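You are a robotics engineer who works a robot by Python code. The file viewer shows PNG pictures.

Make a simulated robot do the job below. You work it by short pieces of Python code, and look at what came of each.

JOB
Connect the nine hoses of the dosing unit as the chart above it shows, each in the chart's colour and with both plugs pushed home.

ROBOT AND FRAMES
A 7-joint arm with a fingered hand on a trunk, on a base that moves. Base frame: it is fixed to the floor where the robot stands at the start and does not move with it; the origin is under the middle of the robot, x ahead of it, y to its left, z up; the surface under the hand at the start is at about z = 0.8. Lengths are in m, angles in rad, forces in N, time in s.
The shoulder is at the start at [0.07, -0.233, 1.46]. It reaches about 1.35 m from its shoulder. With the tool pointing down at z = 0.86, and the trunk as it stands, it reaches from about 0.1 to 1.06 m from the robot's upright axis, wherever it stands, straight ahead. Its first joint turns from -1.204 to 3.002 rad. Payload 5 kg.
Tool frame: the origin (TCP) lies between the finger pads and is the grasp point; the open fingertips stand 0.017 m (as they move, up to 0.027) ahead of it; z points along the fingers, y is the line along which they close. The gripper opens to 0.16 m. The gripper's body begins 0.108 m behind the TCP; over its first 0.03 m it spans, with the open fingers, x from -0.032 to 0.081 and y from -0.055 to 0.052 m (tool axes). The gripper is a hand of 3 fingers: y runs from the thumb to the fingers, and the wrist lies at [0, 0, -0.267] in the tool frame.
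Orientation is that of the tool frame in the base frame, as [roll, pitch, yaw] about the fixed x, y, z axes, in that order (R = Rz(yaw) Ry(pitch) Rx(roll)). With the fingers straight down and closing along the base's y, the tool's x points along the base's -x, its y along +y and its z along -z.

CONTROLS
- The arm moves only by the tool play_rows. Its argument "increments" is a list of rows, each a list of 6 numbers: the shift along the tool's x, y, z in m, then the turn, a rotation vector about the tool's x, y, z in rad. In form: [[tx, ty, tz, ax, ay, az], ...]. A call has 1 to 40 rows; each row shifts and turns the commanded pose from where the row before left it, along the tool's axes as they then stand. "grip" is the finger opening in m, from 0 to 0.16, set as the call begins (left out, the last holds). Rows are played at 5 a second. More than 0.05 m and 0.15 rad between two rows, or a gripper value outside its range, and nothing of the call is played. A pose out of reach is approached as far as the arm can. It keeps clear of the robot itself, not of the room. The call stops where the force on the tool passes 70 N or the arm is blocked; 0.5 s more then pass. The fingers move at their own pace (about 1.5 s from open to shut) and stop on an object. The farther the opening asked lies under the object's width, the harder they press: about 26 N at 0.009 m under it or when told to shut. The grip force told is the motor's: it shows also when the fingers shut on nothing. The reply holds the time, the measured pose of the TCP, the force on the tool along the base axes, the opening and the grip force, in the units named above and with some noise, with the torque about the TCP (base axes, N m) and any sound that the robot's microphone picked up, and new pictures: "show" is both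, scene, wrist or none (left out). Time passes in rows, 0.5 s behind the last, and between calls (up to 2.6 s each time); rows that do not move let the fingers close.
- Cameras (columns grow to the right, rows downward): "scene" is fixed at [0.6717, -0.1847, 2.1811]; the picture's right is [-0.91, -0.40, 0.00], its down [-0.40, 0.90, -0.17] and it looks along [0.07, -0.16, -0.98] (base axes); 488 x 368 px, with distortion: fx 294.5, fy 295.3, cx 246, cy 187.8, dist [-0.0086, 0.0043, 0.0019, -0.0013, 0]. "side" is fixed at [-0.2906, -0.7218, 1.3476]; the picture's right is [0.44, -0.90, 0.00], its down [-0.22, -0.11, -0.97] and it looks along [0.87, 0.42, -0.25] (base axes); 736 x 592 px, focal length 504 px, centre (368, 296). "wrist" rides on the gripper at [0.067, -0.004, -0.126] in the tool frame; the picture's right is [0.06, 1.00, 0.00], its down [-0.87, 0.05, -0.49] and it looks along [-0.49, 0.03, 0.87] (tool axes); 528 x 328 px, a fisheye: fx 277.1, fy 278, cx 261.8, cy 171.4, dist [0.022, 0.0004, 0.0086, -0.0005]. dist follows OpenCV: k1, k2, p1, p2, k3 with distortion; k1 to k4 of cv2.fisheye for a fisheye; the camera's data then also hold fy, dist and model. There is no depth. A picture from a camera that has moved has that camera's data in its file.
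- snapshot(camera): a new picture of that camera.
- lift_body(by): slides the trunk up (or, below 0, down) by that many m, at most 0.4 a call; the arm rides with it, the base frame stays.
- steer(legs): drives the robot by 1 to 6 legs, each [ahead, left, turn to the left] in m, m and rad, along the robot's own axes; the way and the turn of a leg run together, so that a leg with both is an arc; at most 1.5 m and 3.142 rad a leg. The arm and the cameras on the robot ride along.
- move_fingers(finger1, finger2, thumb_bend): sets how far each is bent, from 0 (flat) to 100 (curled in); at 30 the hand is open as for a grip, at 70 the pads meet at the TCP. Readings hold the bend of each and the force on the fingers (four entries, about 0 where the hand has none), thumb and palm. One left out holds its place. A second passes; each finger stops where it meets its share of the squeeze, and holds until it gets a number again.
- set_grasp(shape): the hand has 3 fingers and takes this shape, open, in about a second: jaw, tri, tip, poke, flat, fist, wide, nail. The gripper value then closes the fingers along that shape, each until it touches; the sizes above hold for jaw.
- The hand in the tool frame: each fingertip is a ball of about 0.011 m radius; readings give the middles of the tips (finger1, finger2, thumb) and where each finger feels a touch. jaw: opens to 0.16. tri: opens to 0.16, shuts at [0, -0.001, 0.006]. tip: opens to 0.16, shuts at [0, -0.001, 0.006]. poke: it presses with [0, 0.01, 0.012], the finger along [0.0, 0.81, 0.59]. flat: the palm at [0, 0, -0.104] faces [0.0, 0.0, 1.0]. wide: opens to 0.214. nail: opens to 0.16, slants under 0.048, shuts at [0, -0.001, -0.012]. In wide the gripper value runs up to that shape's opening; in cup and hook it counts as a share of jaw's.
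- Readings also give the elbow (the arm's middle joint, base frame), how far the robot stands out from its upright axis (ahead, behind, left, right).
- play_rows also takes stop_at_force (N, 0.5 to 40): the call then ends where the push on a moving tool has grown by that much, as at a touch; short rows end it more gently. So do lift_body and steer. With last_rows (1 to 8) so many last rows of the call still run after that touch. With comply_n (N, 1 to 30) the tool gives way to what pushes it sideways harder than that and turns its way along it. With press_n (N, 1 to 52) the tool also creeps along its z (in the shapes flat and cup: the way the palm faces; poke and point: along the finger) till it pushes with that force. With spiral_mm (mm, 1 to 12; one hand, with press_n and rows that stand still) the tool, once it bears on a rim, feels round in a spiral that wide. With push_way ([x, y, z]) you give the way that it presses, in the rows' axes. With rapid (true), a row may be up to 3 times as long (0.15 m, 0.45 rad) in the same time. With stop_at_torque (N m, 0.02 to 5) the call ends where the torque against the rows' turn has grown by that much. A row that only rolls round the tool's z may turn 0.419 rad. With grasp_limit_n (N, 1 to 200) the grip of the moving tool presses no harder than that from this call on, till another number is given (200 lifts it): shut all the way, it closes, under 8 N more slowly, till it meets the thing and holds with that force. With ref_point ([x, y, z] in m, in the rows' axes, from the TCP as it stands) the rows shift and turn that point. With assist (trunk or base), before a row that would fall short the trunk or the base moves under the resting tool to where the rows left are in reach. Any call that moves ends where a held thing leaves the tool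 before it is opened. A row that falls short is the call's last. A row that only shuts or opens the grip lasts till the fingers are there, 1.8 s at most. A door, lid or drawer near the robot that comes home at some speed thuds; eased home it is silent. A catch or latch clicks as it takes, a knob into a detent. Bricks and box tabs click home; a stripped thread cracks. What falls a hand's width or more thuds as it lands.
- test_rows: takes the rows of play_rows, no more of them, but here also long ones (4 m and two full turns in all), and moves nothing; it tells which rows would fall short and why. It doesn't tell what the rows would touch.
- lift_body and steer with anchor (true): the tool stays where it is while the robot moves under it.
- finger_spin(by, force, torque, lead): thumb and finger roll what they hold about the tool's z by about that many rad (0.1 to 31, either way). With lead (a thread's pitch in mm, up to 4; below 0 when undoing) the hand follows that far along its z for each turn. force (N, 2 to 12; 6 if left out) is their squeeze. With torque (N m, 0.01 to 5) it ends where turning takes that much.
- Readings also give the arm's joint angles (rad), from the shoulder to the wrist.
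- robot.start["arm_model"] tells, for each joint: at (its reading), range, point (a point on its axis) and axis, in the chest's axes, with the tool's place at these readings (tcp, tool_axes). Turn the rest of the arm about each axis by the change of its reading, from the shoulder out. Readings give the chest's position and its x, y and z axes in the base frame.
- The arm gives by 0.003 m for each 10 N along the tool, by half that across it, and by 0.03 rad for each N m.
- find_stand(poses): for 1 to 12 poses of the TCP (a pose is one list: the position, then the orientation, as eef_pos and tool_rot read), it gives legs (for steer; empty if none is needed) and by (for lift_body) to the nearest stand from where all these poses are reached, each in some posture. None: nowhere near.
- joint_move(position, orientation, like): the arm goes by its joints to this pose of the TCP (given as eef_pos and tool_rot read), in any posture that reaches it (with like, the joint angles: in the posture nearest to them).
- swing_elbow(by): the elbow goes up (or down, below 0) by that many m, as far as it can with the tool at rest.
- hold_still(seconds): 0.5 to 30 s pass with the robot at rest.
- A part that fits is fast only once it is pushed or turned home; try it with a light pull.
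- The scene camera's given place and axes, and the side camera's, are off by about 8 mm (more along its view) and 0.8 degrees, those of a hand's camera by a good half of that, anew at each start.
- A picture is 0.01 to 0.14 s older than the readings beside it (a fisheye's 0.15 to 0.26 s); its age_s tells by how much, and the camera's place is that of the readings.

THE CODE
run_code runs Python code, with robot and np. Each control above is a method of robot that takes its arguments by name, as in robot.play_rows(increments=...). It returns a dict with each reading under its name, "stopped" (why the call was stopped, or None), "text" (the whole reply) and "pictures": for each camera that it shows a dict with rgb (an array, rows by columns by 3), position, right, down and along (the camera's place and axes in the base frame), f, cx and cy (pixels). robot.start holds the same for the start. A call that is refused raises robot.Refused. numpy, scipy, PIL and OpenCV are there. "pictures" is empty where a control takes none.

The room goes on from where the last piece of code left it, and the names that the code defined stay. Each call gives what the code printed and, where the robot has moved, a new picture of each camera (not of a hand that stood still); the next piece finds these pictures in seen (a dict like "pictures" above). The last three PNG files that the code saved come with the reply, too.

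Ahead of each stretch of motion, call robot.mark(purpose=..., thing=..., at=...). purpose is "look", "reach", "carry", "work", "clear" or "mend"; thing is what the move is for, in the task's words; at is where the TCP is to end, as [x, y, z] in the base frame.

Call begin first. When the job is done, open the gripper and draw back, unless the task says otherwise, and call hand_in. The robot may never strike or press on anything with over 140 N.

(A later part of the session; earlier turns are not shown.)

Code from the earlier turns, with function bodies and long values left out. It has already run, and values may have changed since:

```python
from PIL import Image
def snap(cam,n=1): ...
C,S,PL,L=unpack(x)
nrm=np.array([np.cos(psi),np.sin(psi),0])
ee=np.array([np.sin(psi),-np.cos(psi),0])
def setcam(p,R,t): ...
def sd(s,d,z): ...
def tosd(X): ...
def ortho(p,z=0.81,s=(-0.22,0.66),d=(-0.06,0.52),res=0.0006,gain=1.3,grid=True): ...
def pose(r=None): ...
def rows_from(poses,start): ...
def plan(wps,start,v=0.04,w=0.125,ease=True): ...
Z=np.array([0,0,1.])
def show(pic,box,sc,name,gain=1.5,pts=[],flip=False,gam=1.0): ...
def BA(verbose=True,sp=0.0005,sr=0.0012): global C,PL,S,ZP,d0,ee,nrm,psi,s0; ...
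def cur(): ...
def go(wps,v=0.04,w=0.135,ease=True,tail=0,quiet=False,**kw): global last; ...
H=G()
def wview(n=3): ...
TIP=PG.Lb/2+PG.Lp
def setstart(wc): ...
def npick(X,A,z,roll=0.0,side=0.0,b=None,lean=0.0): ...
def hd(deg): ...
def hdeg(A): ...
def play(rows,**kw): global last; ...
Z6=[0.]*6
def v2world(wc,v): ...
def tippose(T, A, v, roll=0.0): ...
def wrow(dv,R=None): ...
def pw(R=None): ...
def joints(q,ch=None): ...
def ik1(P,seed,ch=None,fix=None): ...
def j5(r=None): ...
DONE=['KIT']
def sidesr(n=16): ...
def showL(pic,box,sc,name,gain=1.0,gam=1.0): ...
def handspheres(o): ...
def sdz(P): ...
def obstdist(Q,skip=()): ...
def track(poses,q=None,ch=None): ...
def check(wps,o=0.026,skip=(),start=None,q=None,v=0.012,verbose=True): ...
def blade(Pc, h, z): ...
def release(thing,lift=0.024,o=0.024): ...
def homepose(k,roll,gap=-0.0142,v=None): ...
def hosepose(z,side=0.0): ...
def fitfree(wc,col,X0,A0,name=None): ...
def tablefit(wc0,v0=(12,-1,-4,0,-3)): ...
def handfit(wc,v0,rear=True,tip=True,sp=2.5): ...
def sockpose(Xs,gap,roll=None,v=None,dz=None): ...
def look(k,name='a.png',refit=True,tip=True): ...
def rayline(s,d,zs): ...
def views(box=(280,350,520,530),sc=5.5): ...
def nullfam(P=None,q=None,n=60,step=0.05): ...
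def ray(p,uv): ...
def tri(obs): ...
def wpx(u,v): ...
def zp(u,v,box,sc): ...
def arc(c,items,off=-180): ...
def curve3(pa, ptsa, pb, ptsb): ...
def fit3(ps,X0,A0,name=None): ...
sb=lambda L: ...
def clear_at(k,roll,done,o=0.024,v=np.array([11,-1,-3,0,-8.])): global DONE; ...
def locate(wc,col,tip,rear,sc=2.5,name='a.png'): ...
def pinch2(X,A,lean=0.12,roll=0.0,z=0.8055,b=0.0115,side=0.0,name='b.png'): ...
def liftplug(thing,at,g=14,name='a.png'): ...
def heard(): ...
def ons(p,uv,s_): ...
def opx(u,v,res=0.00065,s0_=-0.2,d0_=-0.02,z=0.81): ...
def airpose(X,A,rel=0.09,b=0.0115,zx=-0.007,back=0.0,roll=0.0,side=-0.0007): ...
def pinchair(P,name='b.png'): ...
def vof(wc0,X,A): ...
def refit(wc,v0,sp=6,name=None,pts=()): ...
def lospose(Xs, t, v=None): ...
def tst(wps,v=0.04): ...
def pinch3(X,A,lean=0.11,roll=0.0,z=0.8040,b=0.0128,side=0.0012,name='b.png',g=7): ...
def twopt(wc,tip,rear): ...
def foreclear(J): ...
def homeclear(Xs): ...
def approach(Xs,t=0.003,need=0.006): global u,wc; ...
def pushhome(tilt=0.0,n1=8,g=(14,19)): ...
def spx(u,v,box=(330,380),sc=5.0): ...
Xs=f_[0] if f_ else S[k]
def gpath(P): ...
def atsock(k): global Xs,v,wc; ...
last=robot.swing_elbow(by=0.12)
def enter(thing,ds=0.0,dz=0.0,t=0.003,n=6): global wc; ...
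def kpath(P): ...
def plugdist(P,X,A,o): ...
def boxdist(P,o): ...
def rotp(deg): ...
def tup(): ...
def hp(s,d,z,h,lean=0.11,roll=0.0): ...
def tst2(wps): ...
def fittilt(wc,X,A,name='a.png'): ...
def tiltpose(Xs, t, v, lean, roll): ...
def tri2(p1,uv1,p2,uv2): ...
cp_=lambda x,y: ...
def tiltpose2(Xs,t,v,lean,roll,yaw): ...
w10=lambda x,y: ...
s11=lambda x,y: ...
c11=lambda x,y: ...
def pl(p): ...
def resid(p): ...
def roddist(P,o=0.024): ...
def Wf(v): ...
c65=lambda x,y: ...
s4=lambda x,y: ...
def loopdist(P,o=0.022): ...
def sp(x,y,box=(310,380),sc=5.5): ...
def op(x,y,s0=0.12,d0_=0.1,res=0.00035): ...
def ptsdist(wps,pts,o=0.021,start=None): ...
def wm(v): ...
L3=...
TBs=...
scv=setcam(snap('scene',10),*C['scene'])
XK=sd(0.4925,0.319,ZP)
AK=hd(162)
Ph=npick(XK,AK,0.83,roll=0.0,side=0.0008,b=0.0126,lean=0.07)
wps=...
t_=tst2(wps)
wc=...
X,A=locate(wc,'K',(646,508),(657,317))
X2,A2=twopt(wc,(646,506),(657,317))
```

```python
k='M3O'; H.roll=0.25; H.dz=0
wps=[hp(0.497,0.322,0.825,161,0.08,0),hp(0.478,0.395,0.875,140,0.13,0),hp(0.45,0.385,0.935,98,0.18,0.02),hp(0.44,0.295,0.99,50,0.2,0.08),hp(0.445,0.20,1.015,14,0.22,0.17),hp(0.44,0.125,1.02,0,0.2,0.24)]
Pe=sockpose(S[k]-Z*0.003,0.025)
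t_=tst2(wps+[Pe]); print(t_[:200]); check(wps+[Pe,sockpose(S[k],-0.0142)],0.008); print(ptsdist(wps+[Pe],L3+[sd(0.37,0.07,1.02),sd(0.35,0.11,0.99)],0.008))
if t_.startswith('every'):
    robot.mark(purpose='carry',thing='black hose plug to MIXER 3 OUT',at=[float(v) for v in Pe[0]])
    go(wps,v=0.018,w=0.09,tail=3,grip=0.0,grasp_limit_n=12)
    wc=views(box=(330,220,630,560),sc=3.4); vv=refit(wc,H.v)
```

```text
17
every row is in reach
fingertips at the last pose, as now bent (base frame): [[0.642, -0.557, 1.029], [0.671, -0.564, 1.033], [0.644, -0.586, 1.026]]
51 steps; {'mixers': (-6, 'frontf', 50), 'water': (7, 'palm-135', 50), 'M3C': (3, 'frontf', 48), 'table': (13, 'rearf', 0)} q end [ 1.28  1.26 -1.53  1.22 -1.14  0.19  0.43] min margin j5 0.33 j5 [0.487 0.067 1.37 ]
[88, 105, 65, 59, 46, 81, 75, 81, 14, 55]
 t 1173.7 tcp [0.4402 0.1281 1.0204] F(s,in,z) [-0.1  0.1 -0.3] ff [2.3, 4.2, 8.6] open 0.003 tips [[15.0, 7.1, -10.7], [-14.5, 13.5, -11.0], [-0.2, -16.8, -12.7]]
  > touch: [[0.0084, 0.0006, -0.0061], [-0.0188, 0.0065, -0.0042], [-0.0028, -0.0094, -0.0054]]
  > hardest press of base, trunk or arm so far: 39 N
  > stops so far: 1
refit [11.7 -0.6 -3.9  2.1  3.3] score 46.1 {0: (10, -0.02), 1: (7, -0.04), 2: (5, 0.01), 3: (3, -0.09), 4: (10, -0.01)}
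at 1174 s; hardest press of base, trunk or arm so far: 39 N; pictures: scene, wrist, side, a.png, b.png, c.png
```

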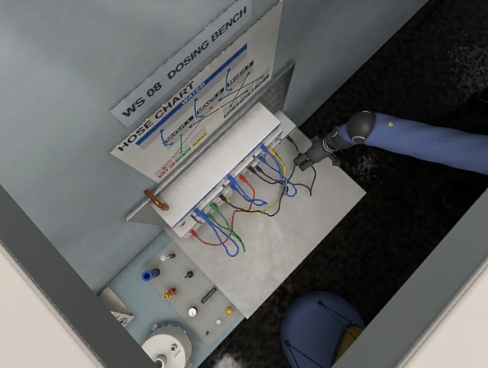

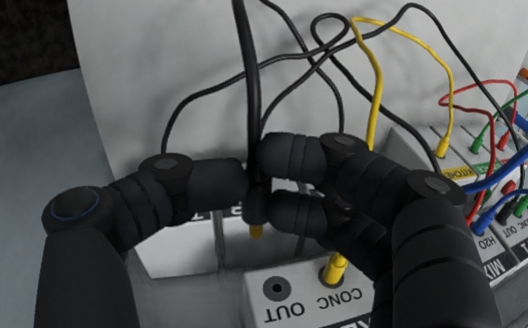

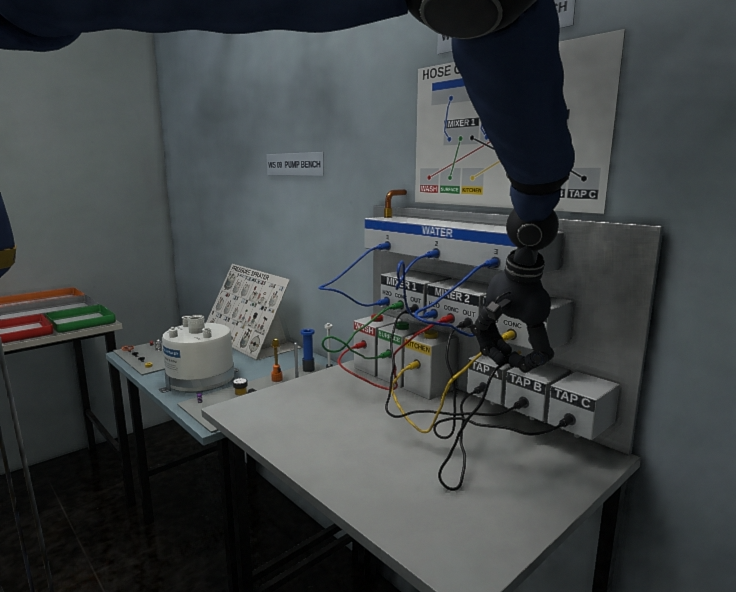

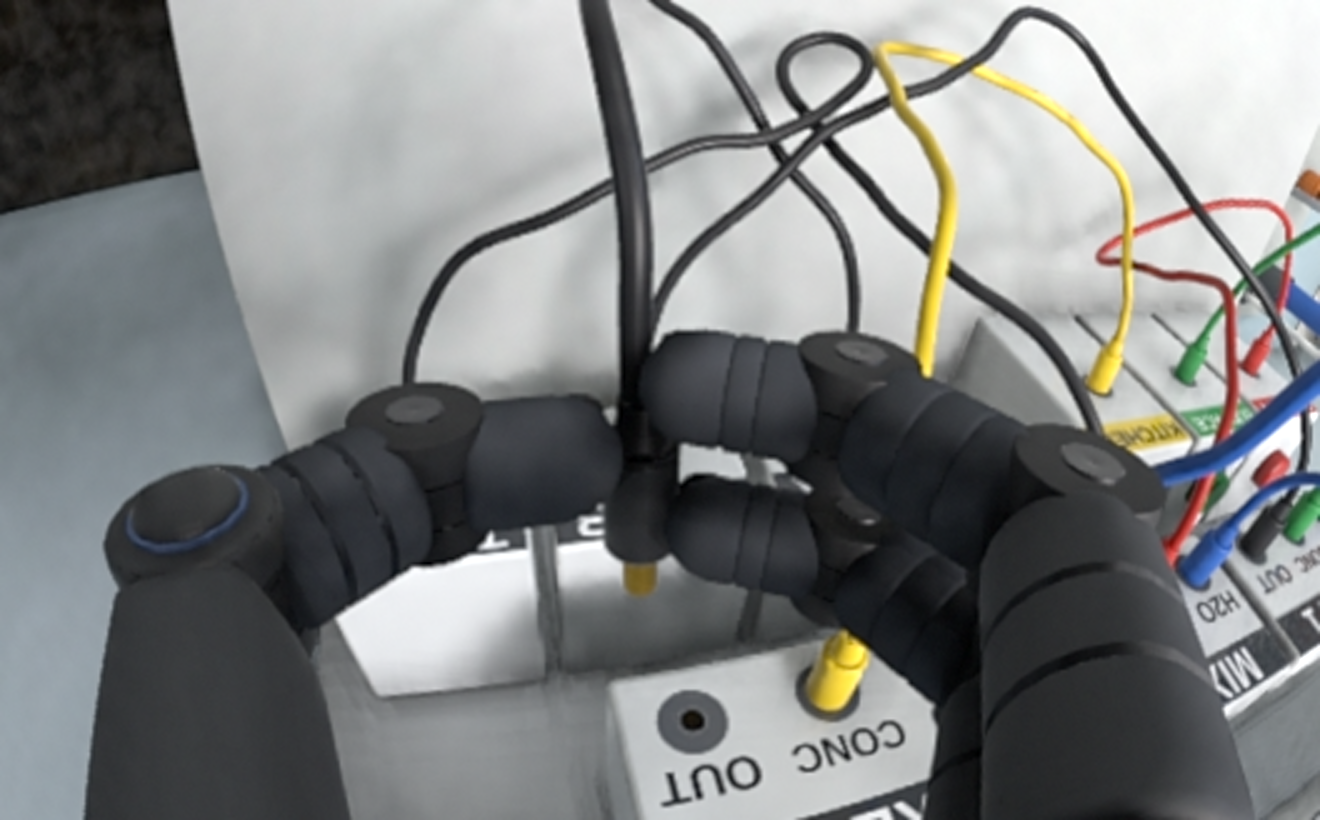

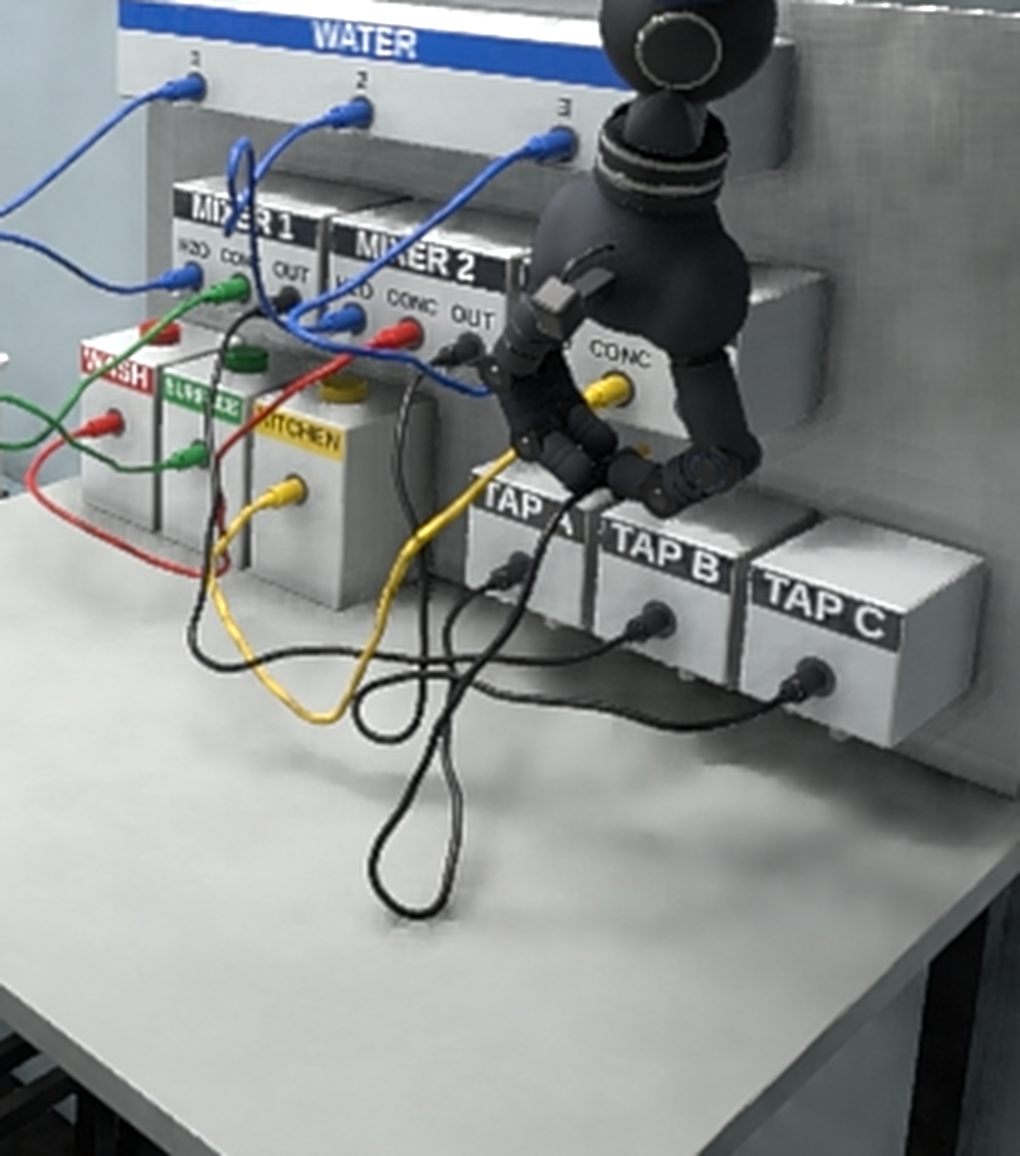

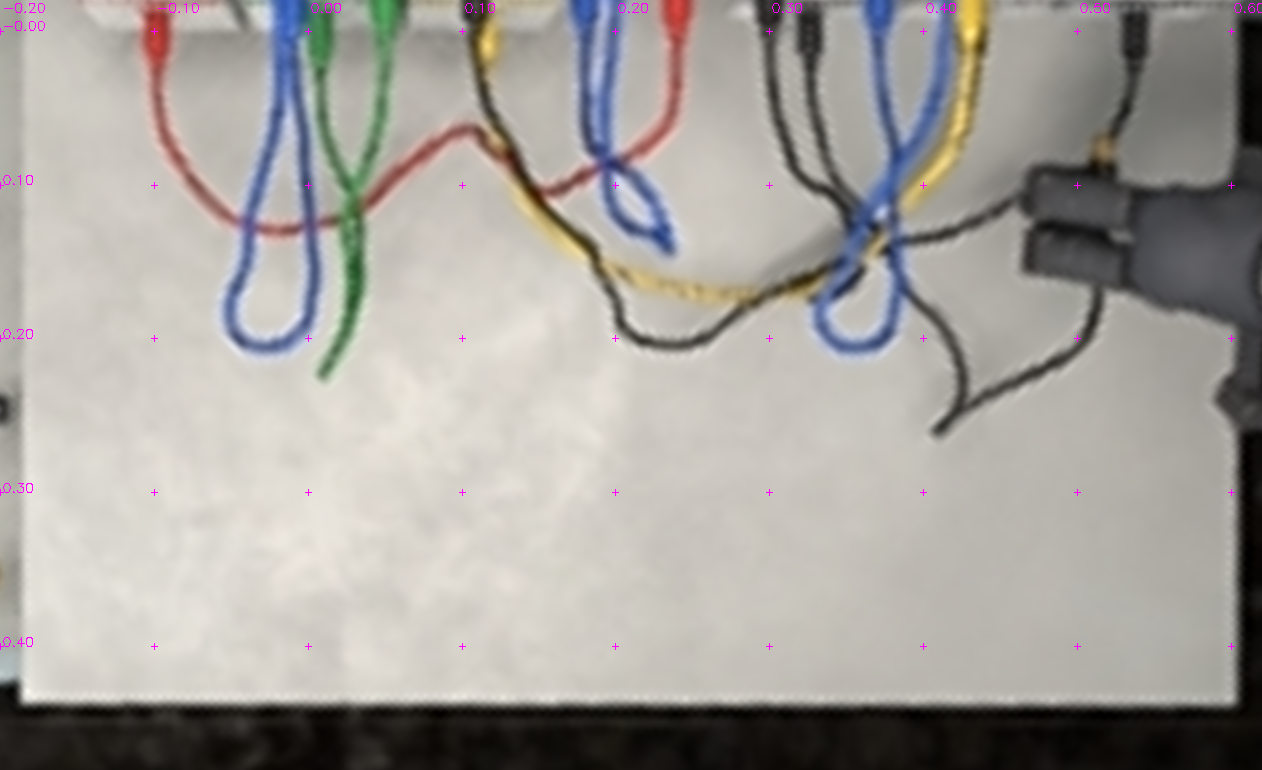

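```python
H.v=np.array([11.7,-0.6,-4.2,2.2,-2.0]); Pe=sockpose(S[k]-Z*0.003,0.025)
go([hp(0.428,0.09,1.02,-1,0.15,0.25),Pe],v=0.013,w=0.05,tail=4)
atsock(k); show(wc,(195,130,325,280),6,'b.png',2.0,gam=0.55)
```

```text
t 1176.2 tcp [0.4185 0.0626 1.0164] F(s,in,z) [-0.2  0.1 -0.3] ff [2.4, 4.2, 8.5] open 0.003 tips [[15.0, 7.1, -10.7], [-14.5, 13.5, -11.0], [-0.2, -16.8, -12.7]]
  > touch: [[0.0097, 0.0001, -0.0057], [-0.0191, 0.006, -0.0033], [-0.0026, -0.0091, -0.0059]]
  > hardest press of base, trunk or arm so far: 39 N
  > stops so far: 1
ring (array([-1.5,  0. ,  0.8]), array([12.06, 60.  ,  0.04]))
refit [11.7 -0.6 -4.4  2.4 -3.5] score 39.0 {0: (11, 0.02), 1: (7, -0.11), 2: (5, 0.06), 3: (2, -0.29), 4: (10, -0.19), 5: (9, 0.16)}
home clear 0.096 elbow [0.1805, -0.5811, 1.4878] q [1.25, 1.328, -1.518, 1.332, -1.124, 0.182, 0.426]
at 1176 s; hardest press of base, trunk or arm so far: 39 N; pictures: scene, wrist, side, a.png, b.png
```

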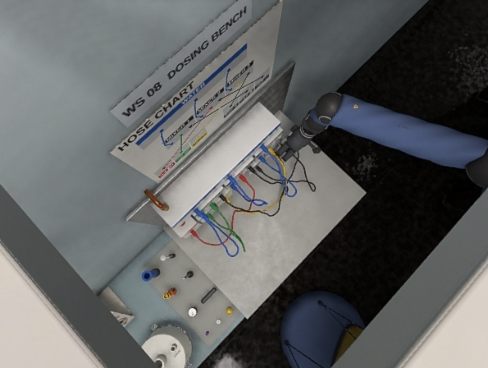

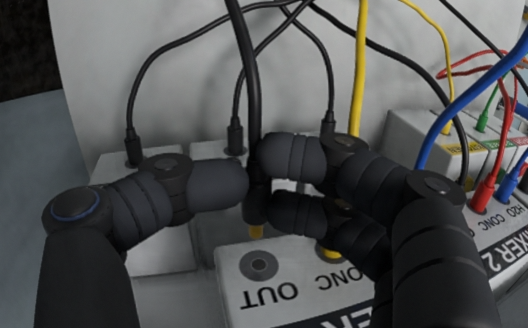

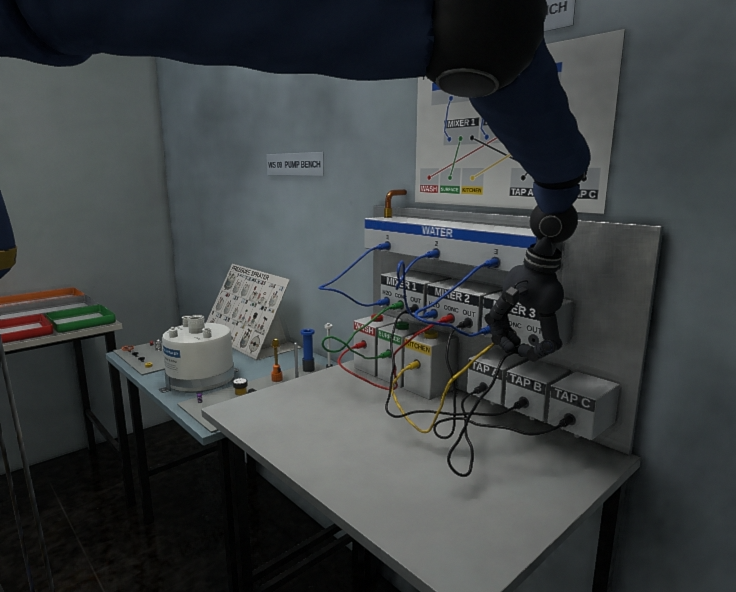

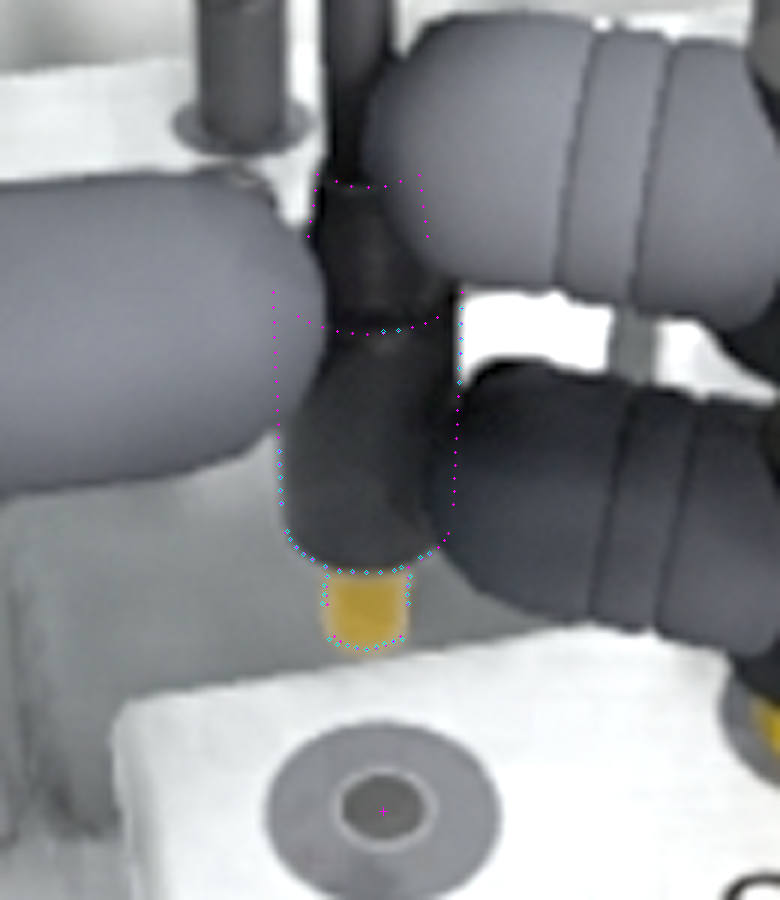

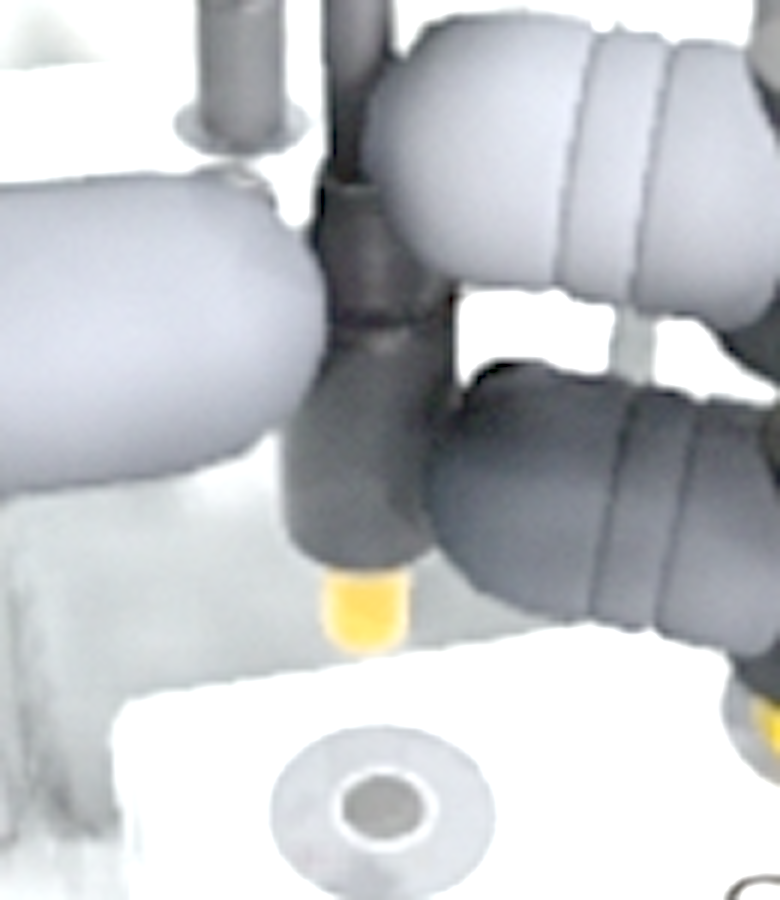

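```python
H.v=np.array([11.7,-0.6,-4.4,2.4,-3.3])
Phm,_=tiltpose2(Xs+nrm*0.0142,0.0,H.v,0.10,0.25,0.0); print(boxdist(Phm,0.008))
setstart(wc); P,u=tiltpose2(Xs,0.003,H.v,0.095,0.25,0.0); go([P],v=0.010,w=0.06,tail=3)
wc=wview(); show(wc,(195,130,325,280),6,'a.png',1.6,gam=0.7,pts=[Xs]); Xp,Ap=v2world(wc,H.v); print('tip-ring',((tosd(Xp+Ap*TIP)-tosd(Xs))*1000).round(1),'dir',np.degrees([Ap@ee,Ap[2]]).round(1))
```

```text
{'mixers': (-3, 'frontf'), 'water': (9, 'palm-135'), 'M3C': (7, 'frontf'), 'table': (np.float64(213.4), 'thumb')}
 t 1177.7 tcp [0.4181 0.0396 1.0227] F(s,in,z) [-0.3 -0.2 -0.8] ff [2.5, 4.1, 8.6] open 0.003 tips [[15.0, 7.1, -10.7], [-14.5, 13.5, -11.0], [-0.2, -16.8, -12.7]]
  > touch: [[0.0091, -0.0004, -0.0049], [-0.019, 0.006, -0.0054], [-0.0035, -0.0093, -0.0048]]
  > hardest press of base, trunk or arm so far: 39 N
  > stops so far: 1
tip-ring [-0.   1.9  1.9] dir [-1.6  2.6]
at 1178 s; hardest press of base, trunk or arm so far: 39 N; pictures: scene, wrist, side, a.png
```

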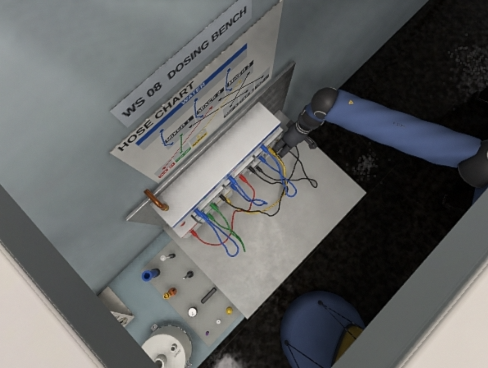

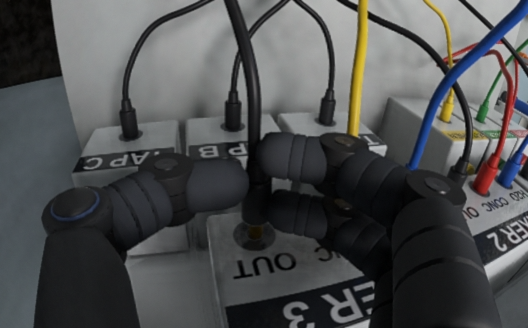

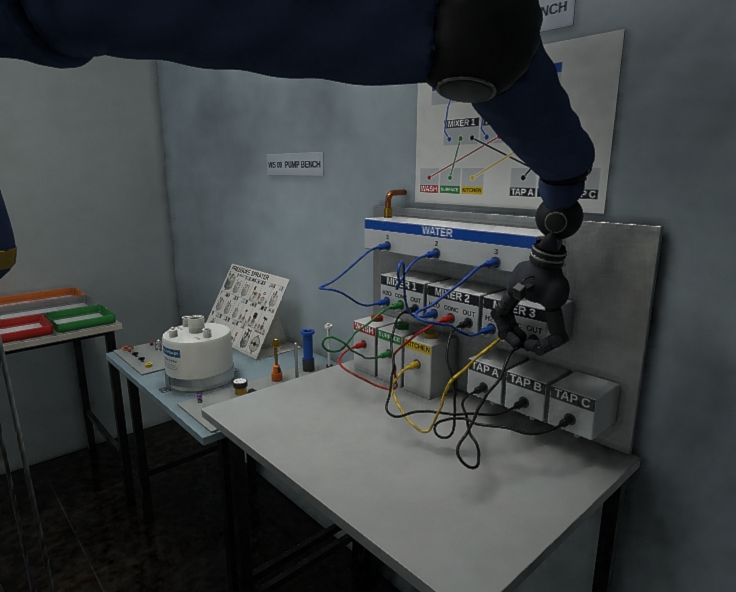

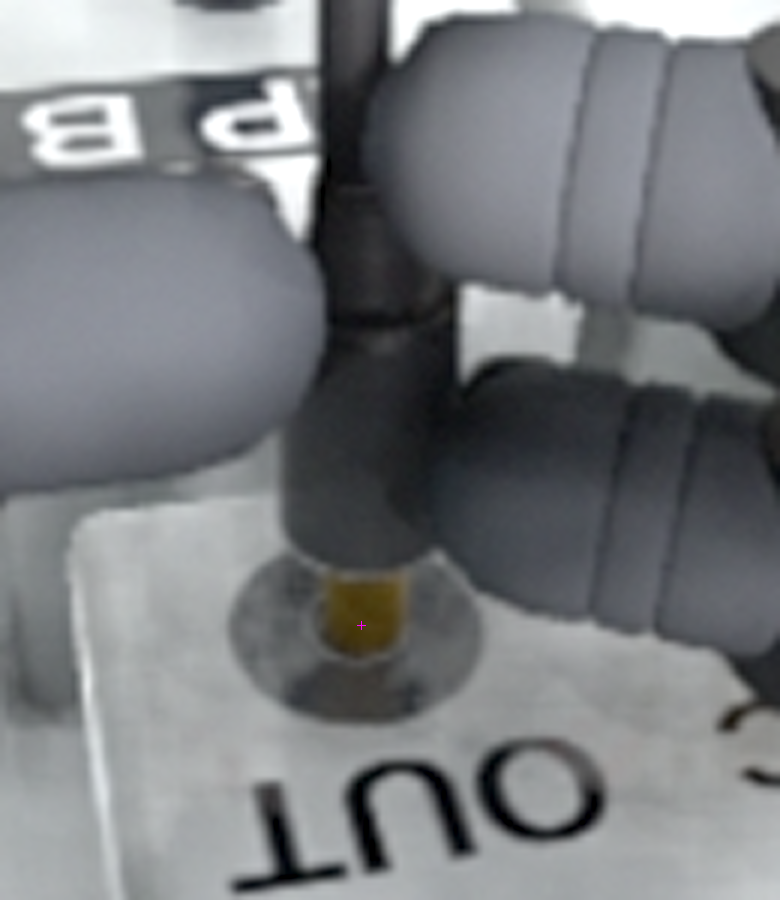

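```python
enter('black hose plug into MIXER 3 OUT',ds=0.001,dz=0.0005,t=0.002,n=7)
print(tosd(pose()[0]).round(4))
```

```text
t 1179.7 tcp [0.4182 0.0366 1.0217] F(s,in,z) [-0.6 -1.8  0.6] ff [3.2, 6.7, 11.8] open 0.0019 tips [[15.0, 7.1, -10.7], [-14.5, 13.5, -11.0], [0.1, -16.5, -11.6]]
  > touch: [[0.0091, 0.0005, -0.0044], [-0.0196, 0.0055, -0.0033], [-0.002, -0.009, -0.0048]]
  > hardest press of base, trunk or arm so far: 39 N
  > stops so far: 1
home clear 0.098 j5 [0.49  0.079 1.372]
[0.4182 0.0366 1.0217]
at 1180 s; hardest press of base, trunk or arm so far: 39 N; pictures: scene, wrist, side, a.png
```

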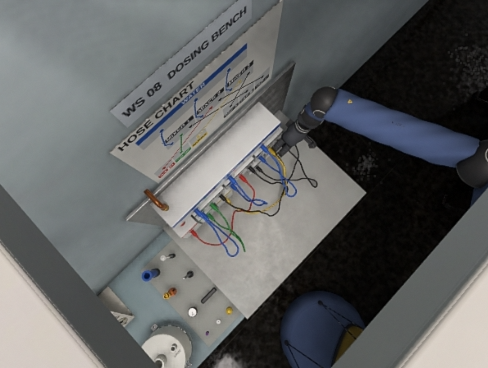

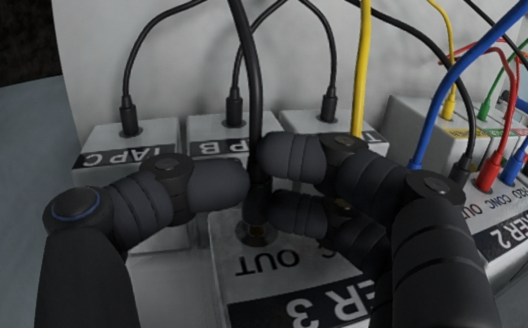

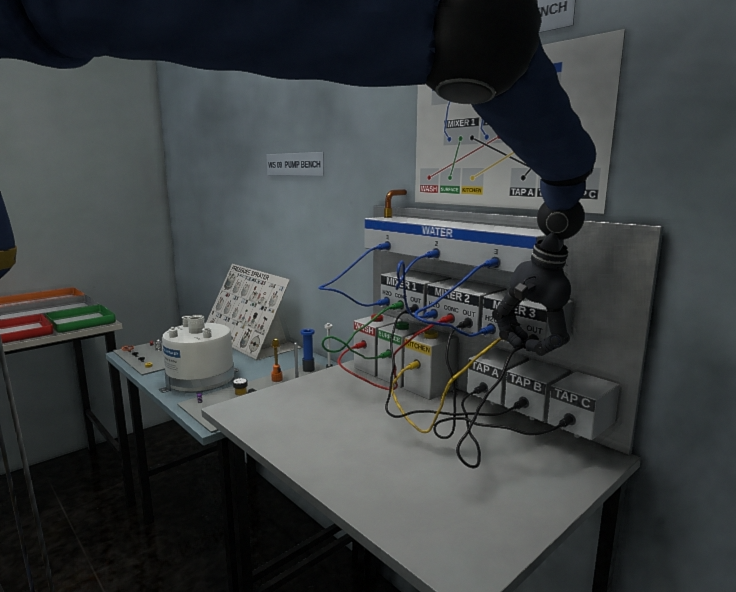

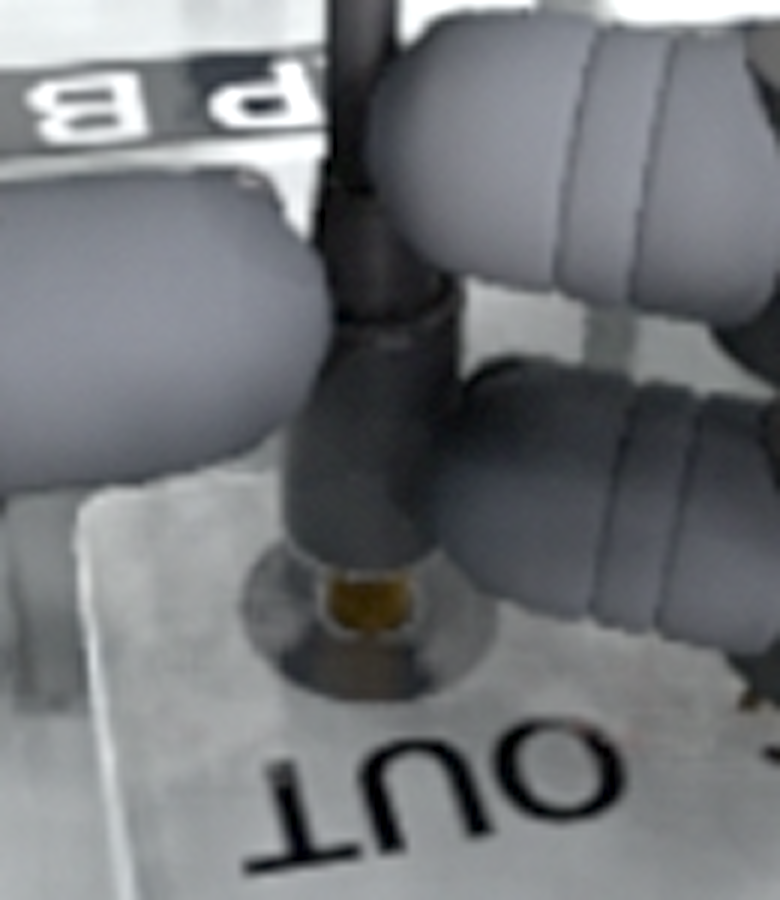

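```python
play([wrow(Z*0.0002)]*4+[Z6]*4,press_n=10,push_way=pw(),grip=0.0,grasp_limit_n=14)
if not heard() and not last['stopped']:
    play([Z6]*12,press_n=20,push_way=pw(),grip=0.0,grasp_limit_n=20)
print(heard()); w=wview(); show(w,(195,130,325,280),6,'a.png',1.6,gam=0.7); print(boxdist(pose(),0.008))
```

```text
t 1181.7 tcp [0.4183 0.031  1.0231] F(s,in,z) [-0.1 -5.9  0.8] ff [5.5, 8.6, 15.3] open 0.0012 tips [[15.2, 6.4, -10.1], [-14.5, 13.5, -11.0], [0.1, -16.5, -11.6]]
  > touch: [[0.0101, 0.0014, -0.0055], [-0.0201, 0.0068, -0.003], [-0.0026, -0.009, -0.0036]]
  > hardest press of base, trunk or arm so far: 39 N
  > stops so far: 1
 t 1184.4 tcp [0.4184 0.0259 1.0214] F(s,in,z) [ -1.7 -15.5   2.4] ff [12.5, 12.3, 21.8] open 0.0008 tips [[15.2, 6.4, -10.1], [-14.5, 13.5, -11.0], [0.3, -16.1, -11.6]]
  > touch: [[0.0101, 0.0014, -0.0057], [-0.0199, 0.0059, -0.0027], [-0.0033, -0.0095, -0.0039]]
  > heard: snap
  > hardest press of base, trunk or arm so far: 39 N
  > stops so far: 1
['heard: snap']
{'mixers': (-1, 'frontf'), 'water': (10, 'palm-135'), 'M3C': (8, 'frontf'), 'table': (np.float64(213.7), 'thumb')}
at 1184 s; hardest press of base, trunk or arm so far: 39 N; pictures: scene, wrist, side, a.png
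```

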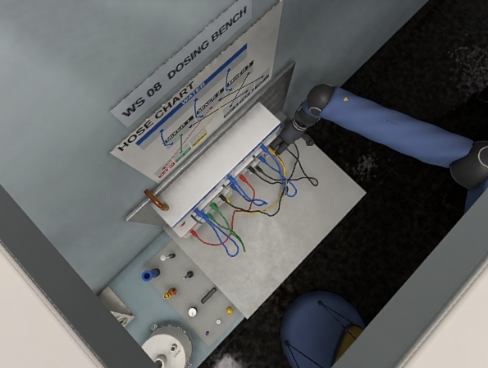

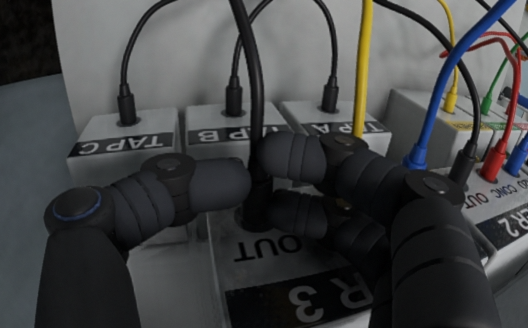

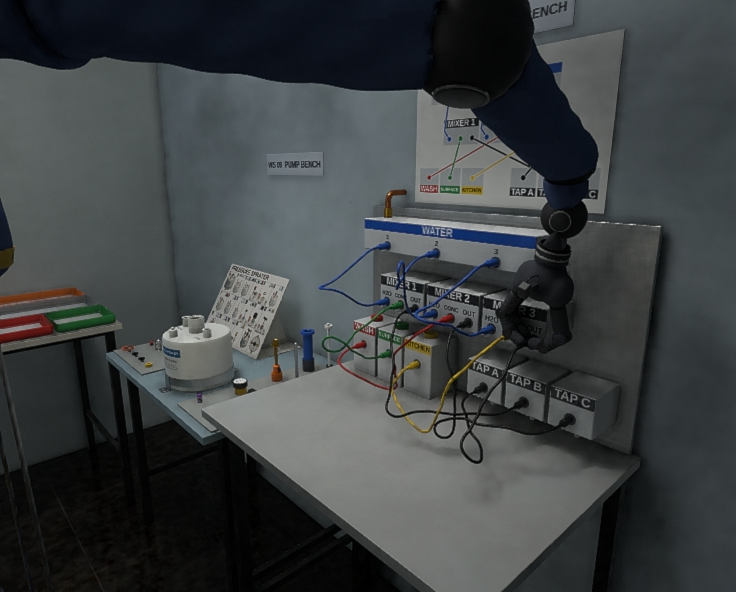

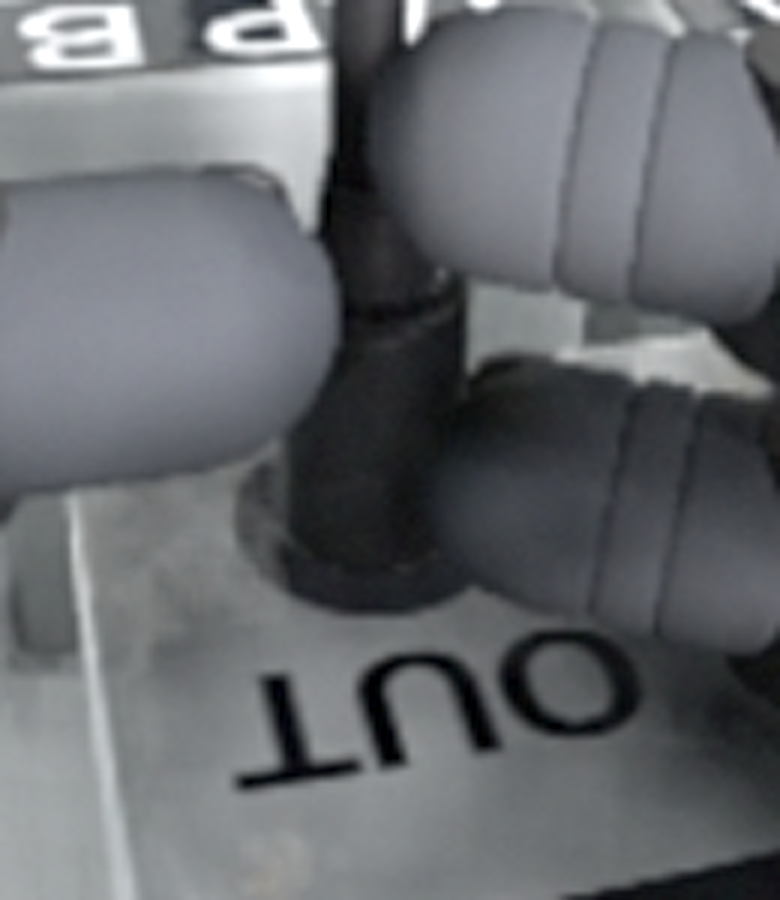

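```python
release('black hose plug in MIXER 3 OUT',lift=0.026,o=0.02); DONE.append('M3O')
wA=wview(); show(wA,(0,0,528,328),2.5,'a.png',1.2,gam=0.8)
wps=[hp(0.435,0.065,1.065,0,0.10,0.24),hp(0.485,0.15,1.14,0,0.10,0.2),hp(0.55,0.22,1.24,0,0.08,0.15)]
t_=tst2(wps); print(t_[:200]); check(wps,0.05); print(ptsdist(wps,L3,0.05))
```

```text
t 1186.3 tcp [0.4246 0.0282 1.0489] F(s,in,z) [ 0.1 -0.8  0.4] ff [0.0, 0.1, 0.0] open 0.0223 tips [[15.0, 20.6, -12.4], [-15.4, 23.7, -10.9], [0.0, -22.3, -13.1]]
  > hardest press of base, trunk or arm so far: 39 N
  > stops so far: 1
6
every row is in reach
fingertips at the last pose, as now bent (base frame): [[0.454, -0.612, 1.253], [0.483, -0.62, 1.254], [0.453, -0.657, 1.248]]
26 steps; {'mixers': (13, 'frontf', 0), 'water': (18, 'frontf', 0)} q end [ 1.44  1.69 -1.32  1.66 -1.56  0.14  0.36] min margin j5 -0.09 j5 [0.592 0.253 1.596]
[131, 123, 112, 91, 67, 68, 41, 44]
at 1186 s; hardest press of base, trunk or arm so far: 39 N; pictures: scene, wrist, side, a.png
```

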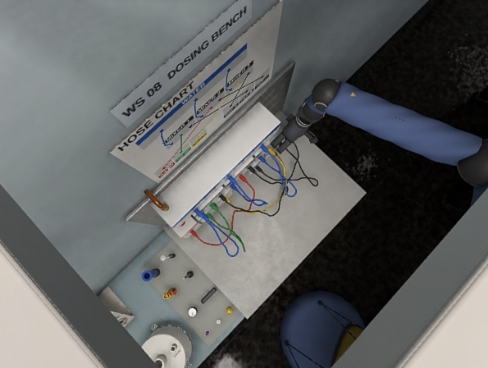

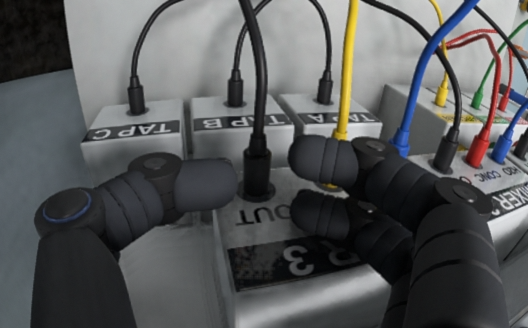

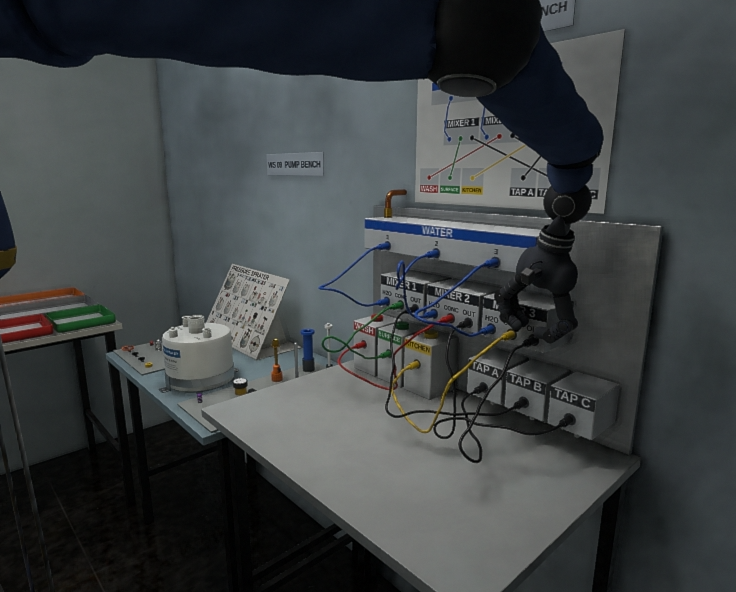

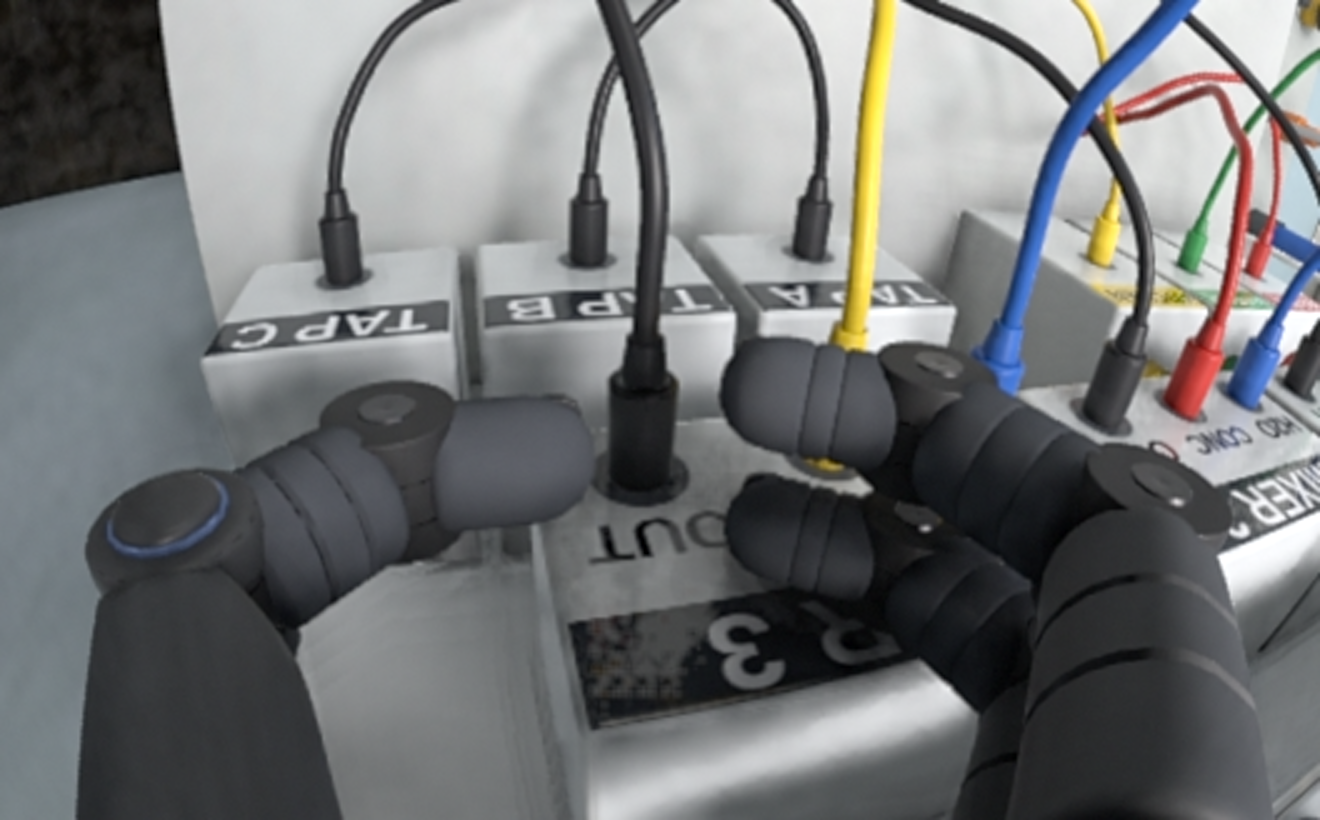

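```python
robot.mark(purpose='clear',thing='dosing unit',at=[float(v) for v in wps[-1][0]])
st=cur(); ps=plan(wps,st,0.028,0.1,True); rows=rows_from(ps,st)
play(rows[:3]); play(rows[3:]+[Z6]*3,grip=0.10)
wB=wview(); show(wB,(0,0,528,328),2.5,'a.png',1.2,gam=0.8)
sv=sidesr(10); showL(sv,(310,200,620,480),4.2,'b.png',1.5,0.85); showL(sv,(400,20,640,220),4.5,'c.png',1.4,0.85)
```

```text
t 1187.9 tcp [0.443  0.0801 1.0737] F(s,in,z) [ 0.1  0.2 -0.2] ff [0.0, 0.1, 0.0] open 0.0218 tips [[15.0, 20.6, -12.4], [-15.2, 21.4, -10.1], [0.0, -22.3, -13.1]]
  > hardest press of base, trunk or arm so far: 39 N
  > stops so far: 1
 t 1191.8 tcp [0.5507 0.2192 1.2379] F(s,in,z) [-0.  -0.1  0.1] ff [0.1, 0.1, 0.0] open 0.0976 tips [[15.2, 59.6, 6.1], [-15.0, 59.8, 5.8], [0.4, -61.5, 5.2]]
  > hardest press of base, trunk or arm so far: 39 N
  > stops so far: 1
at 1192 s; hardest press of base, trunk or arm so far: 39 N; pictures: scene, wrist, side, a.png, b.png, c.png
```

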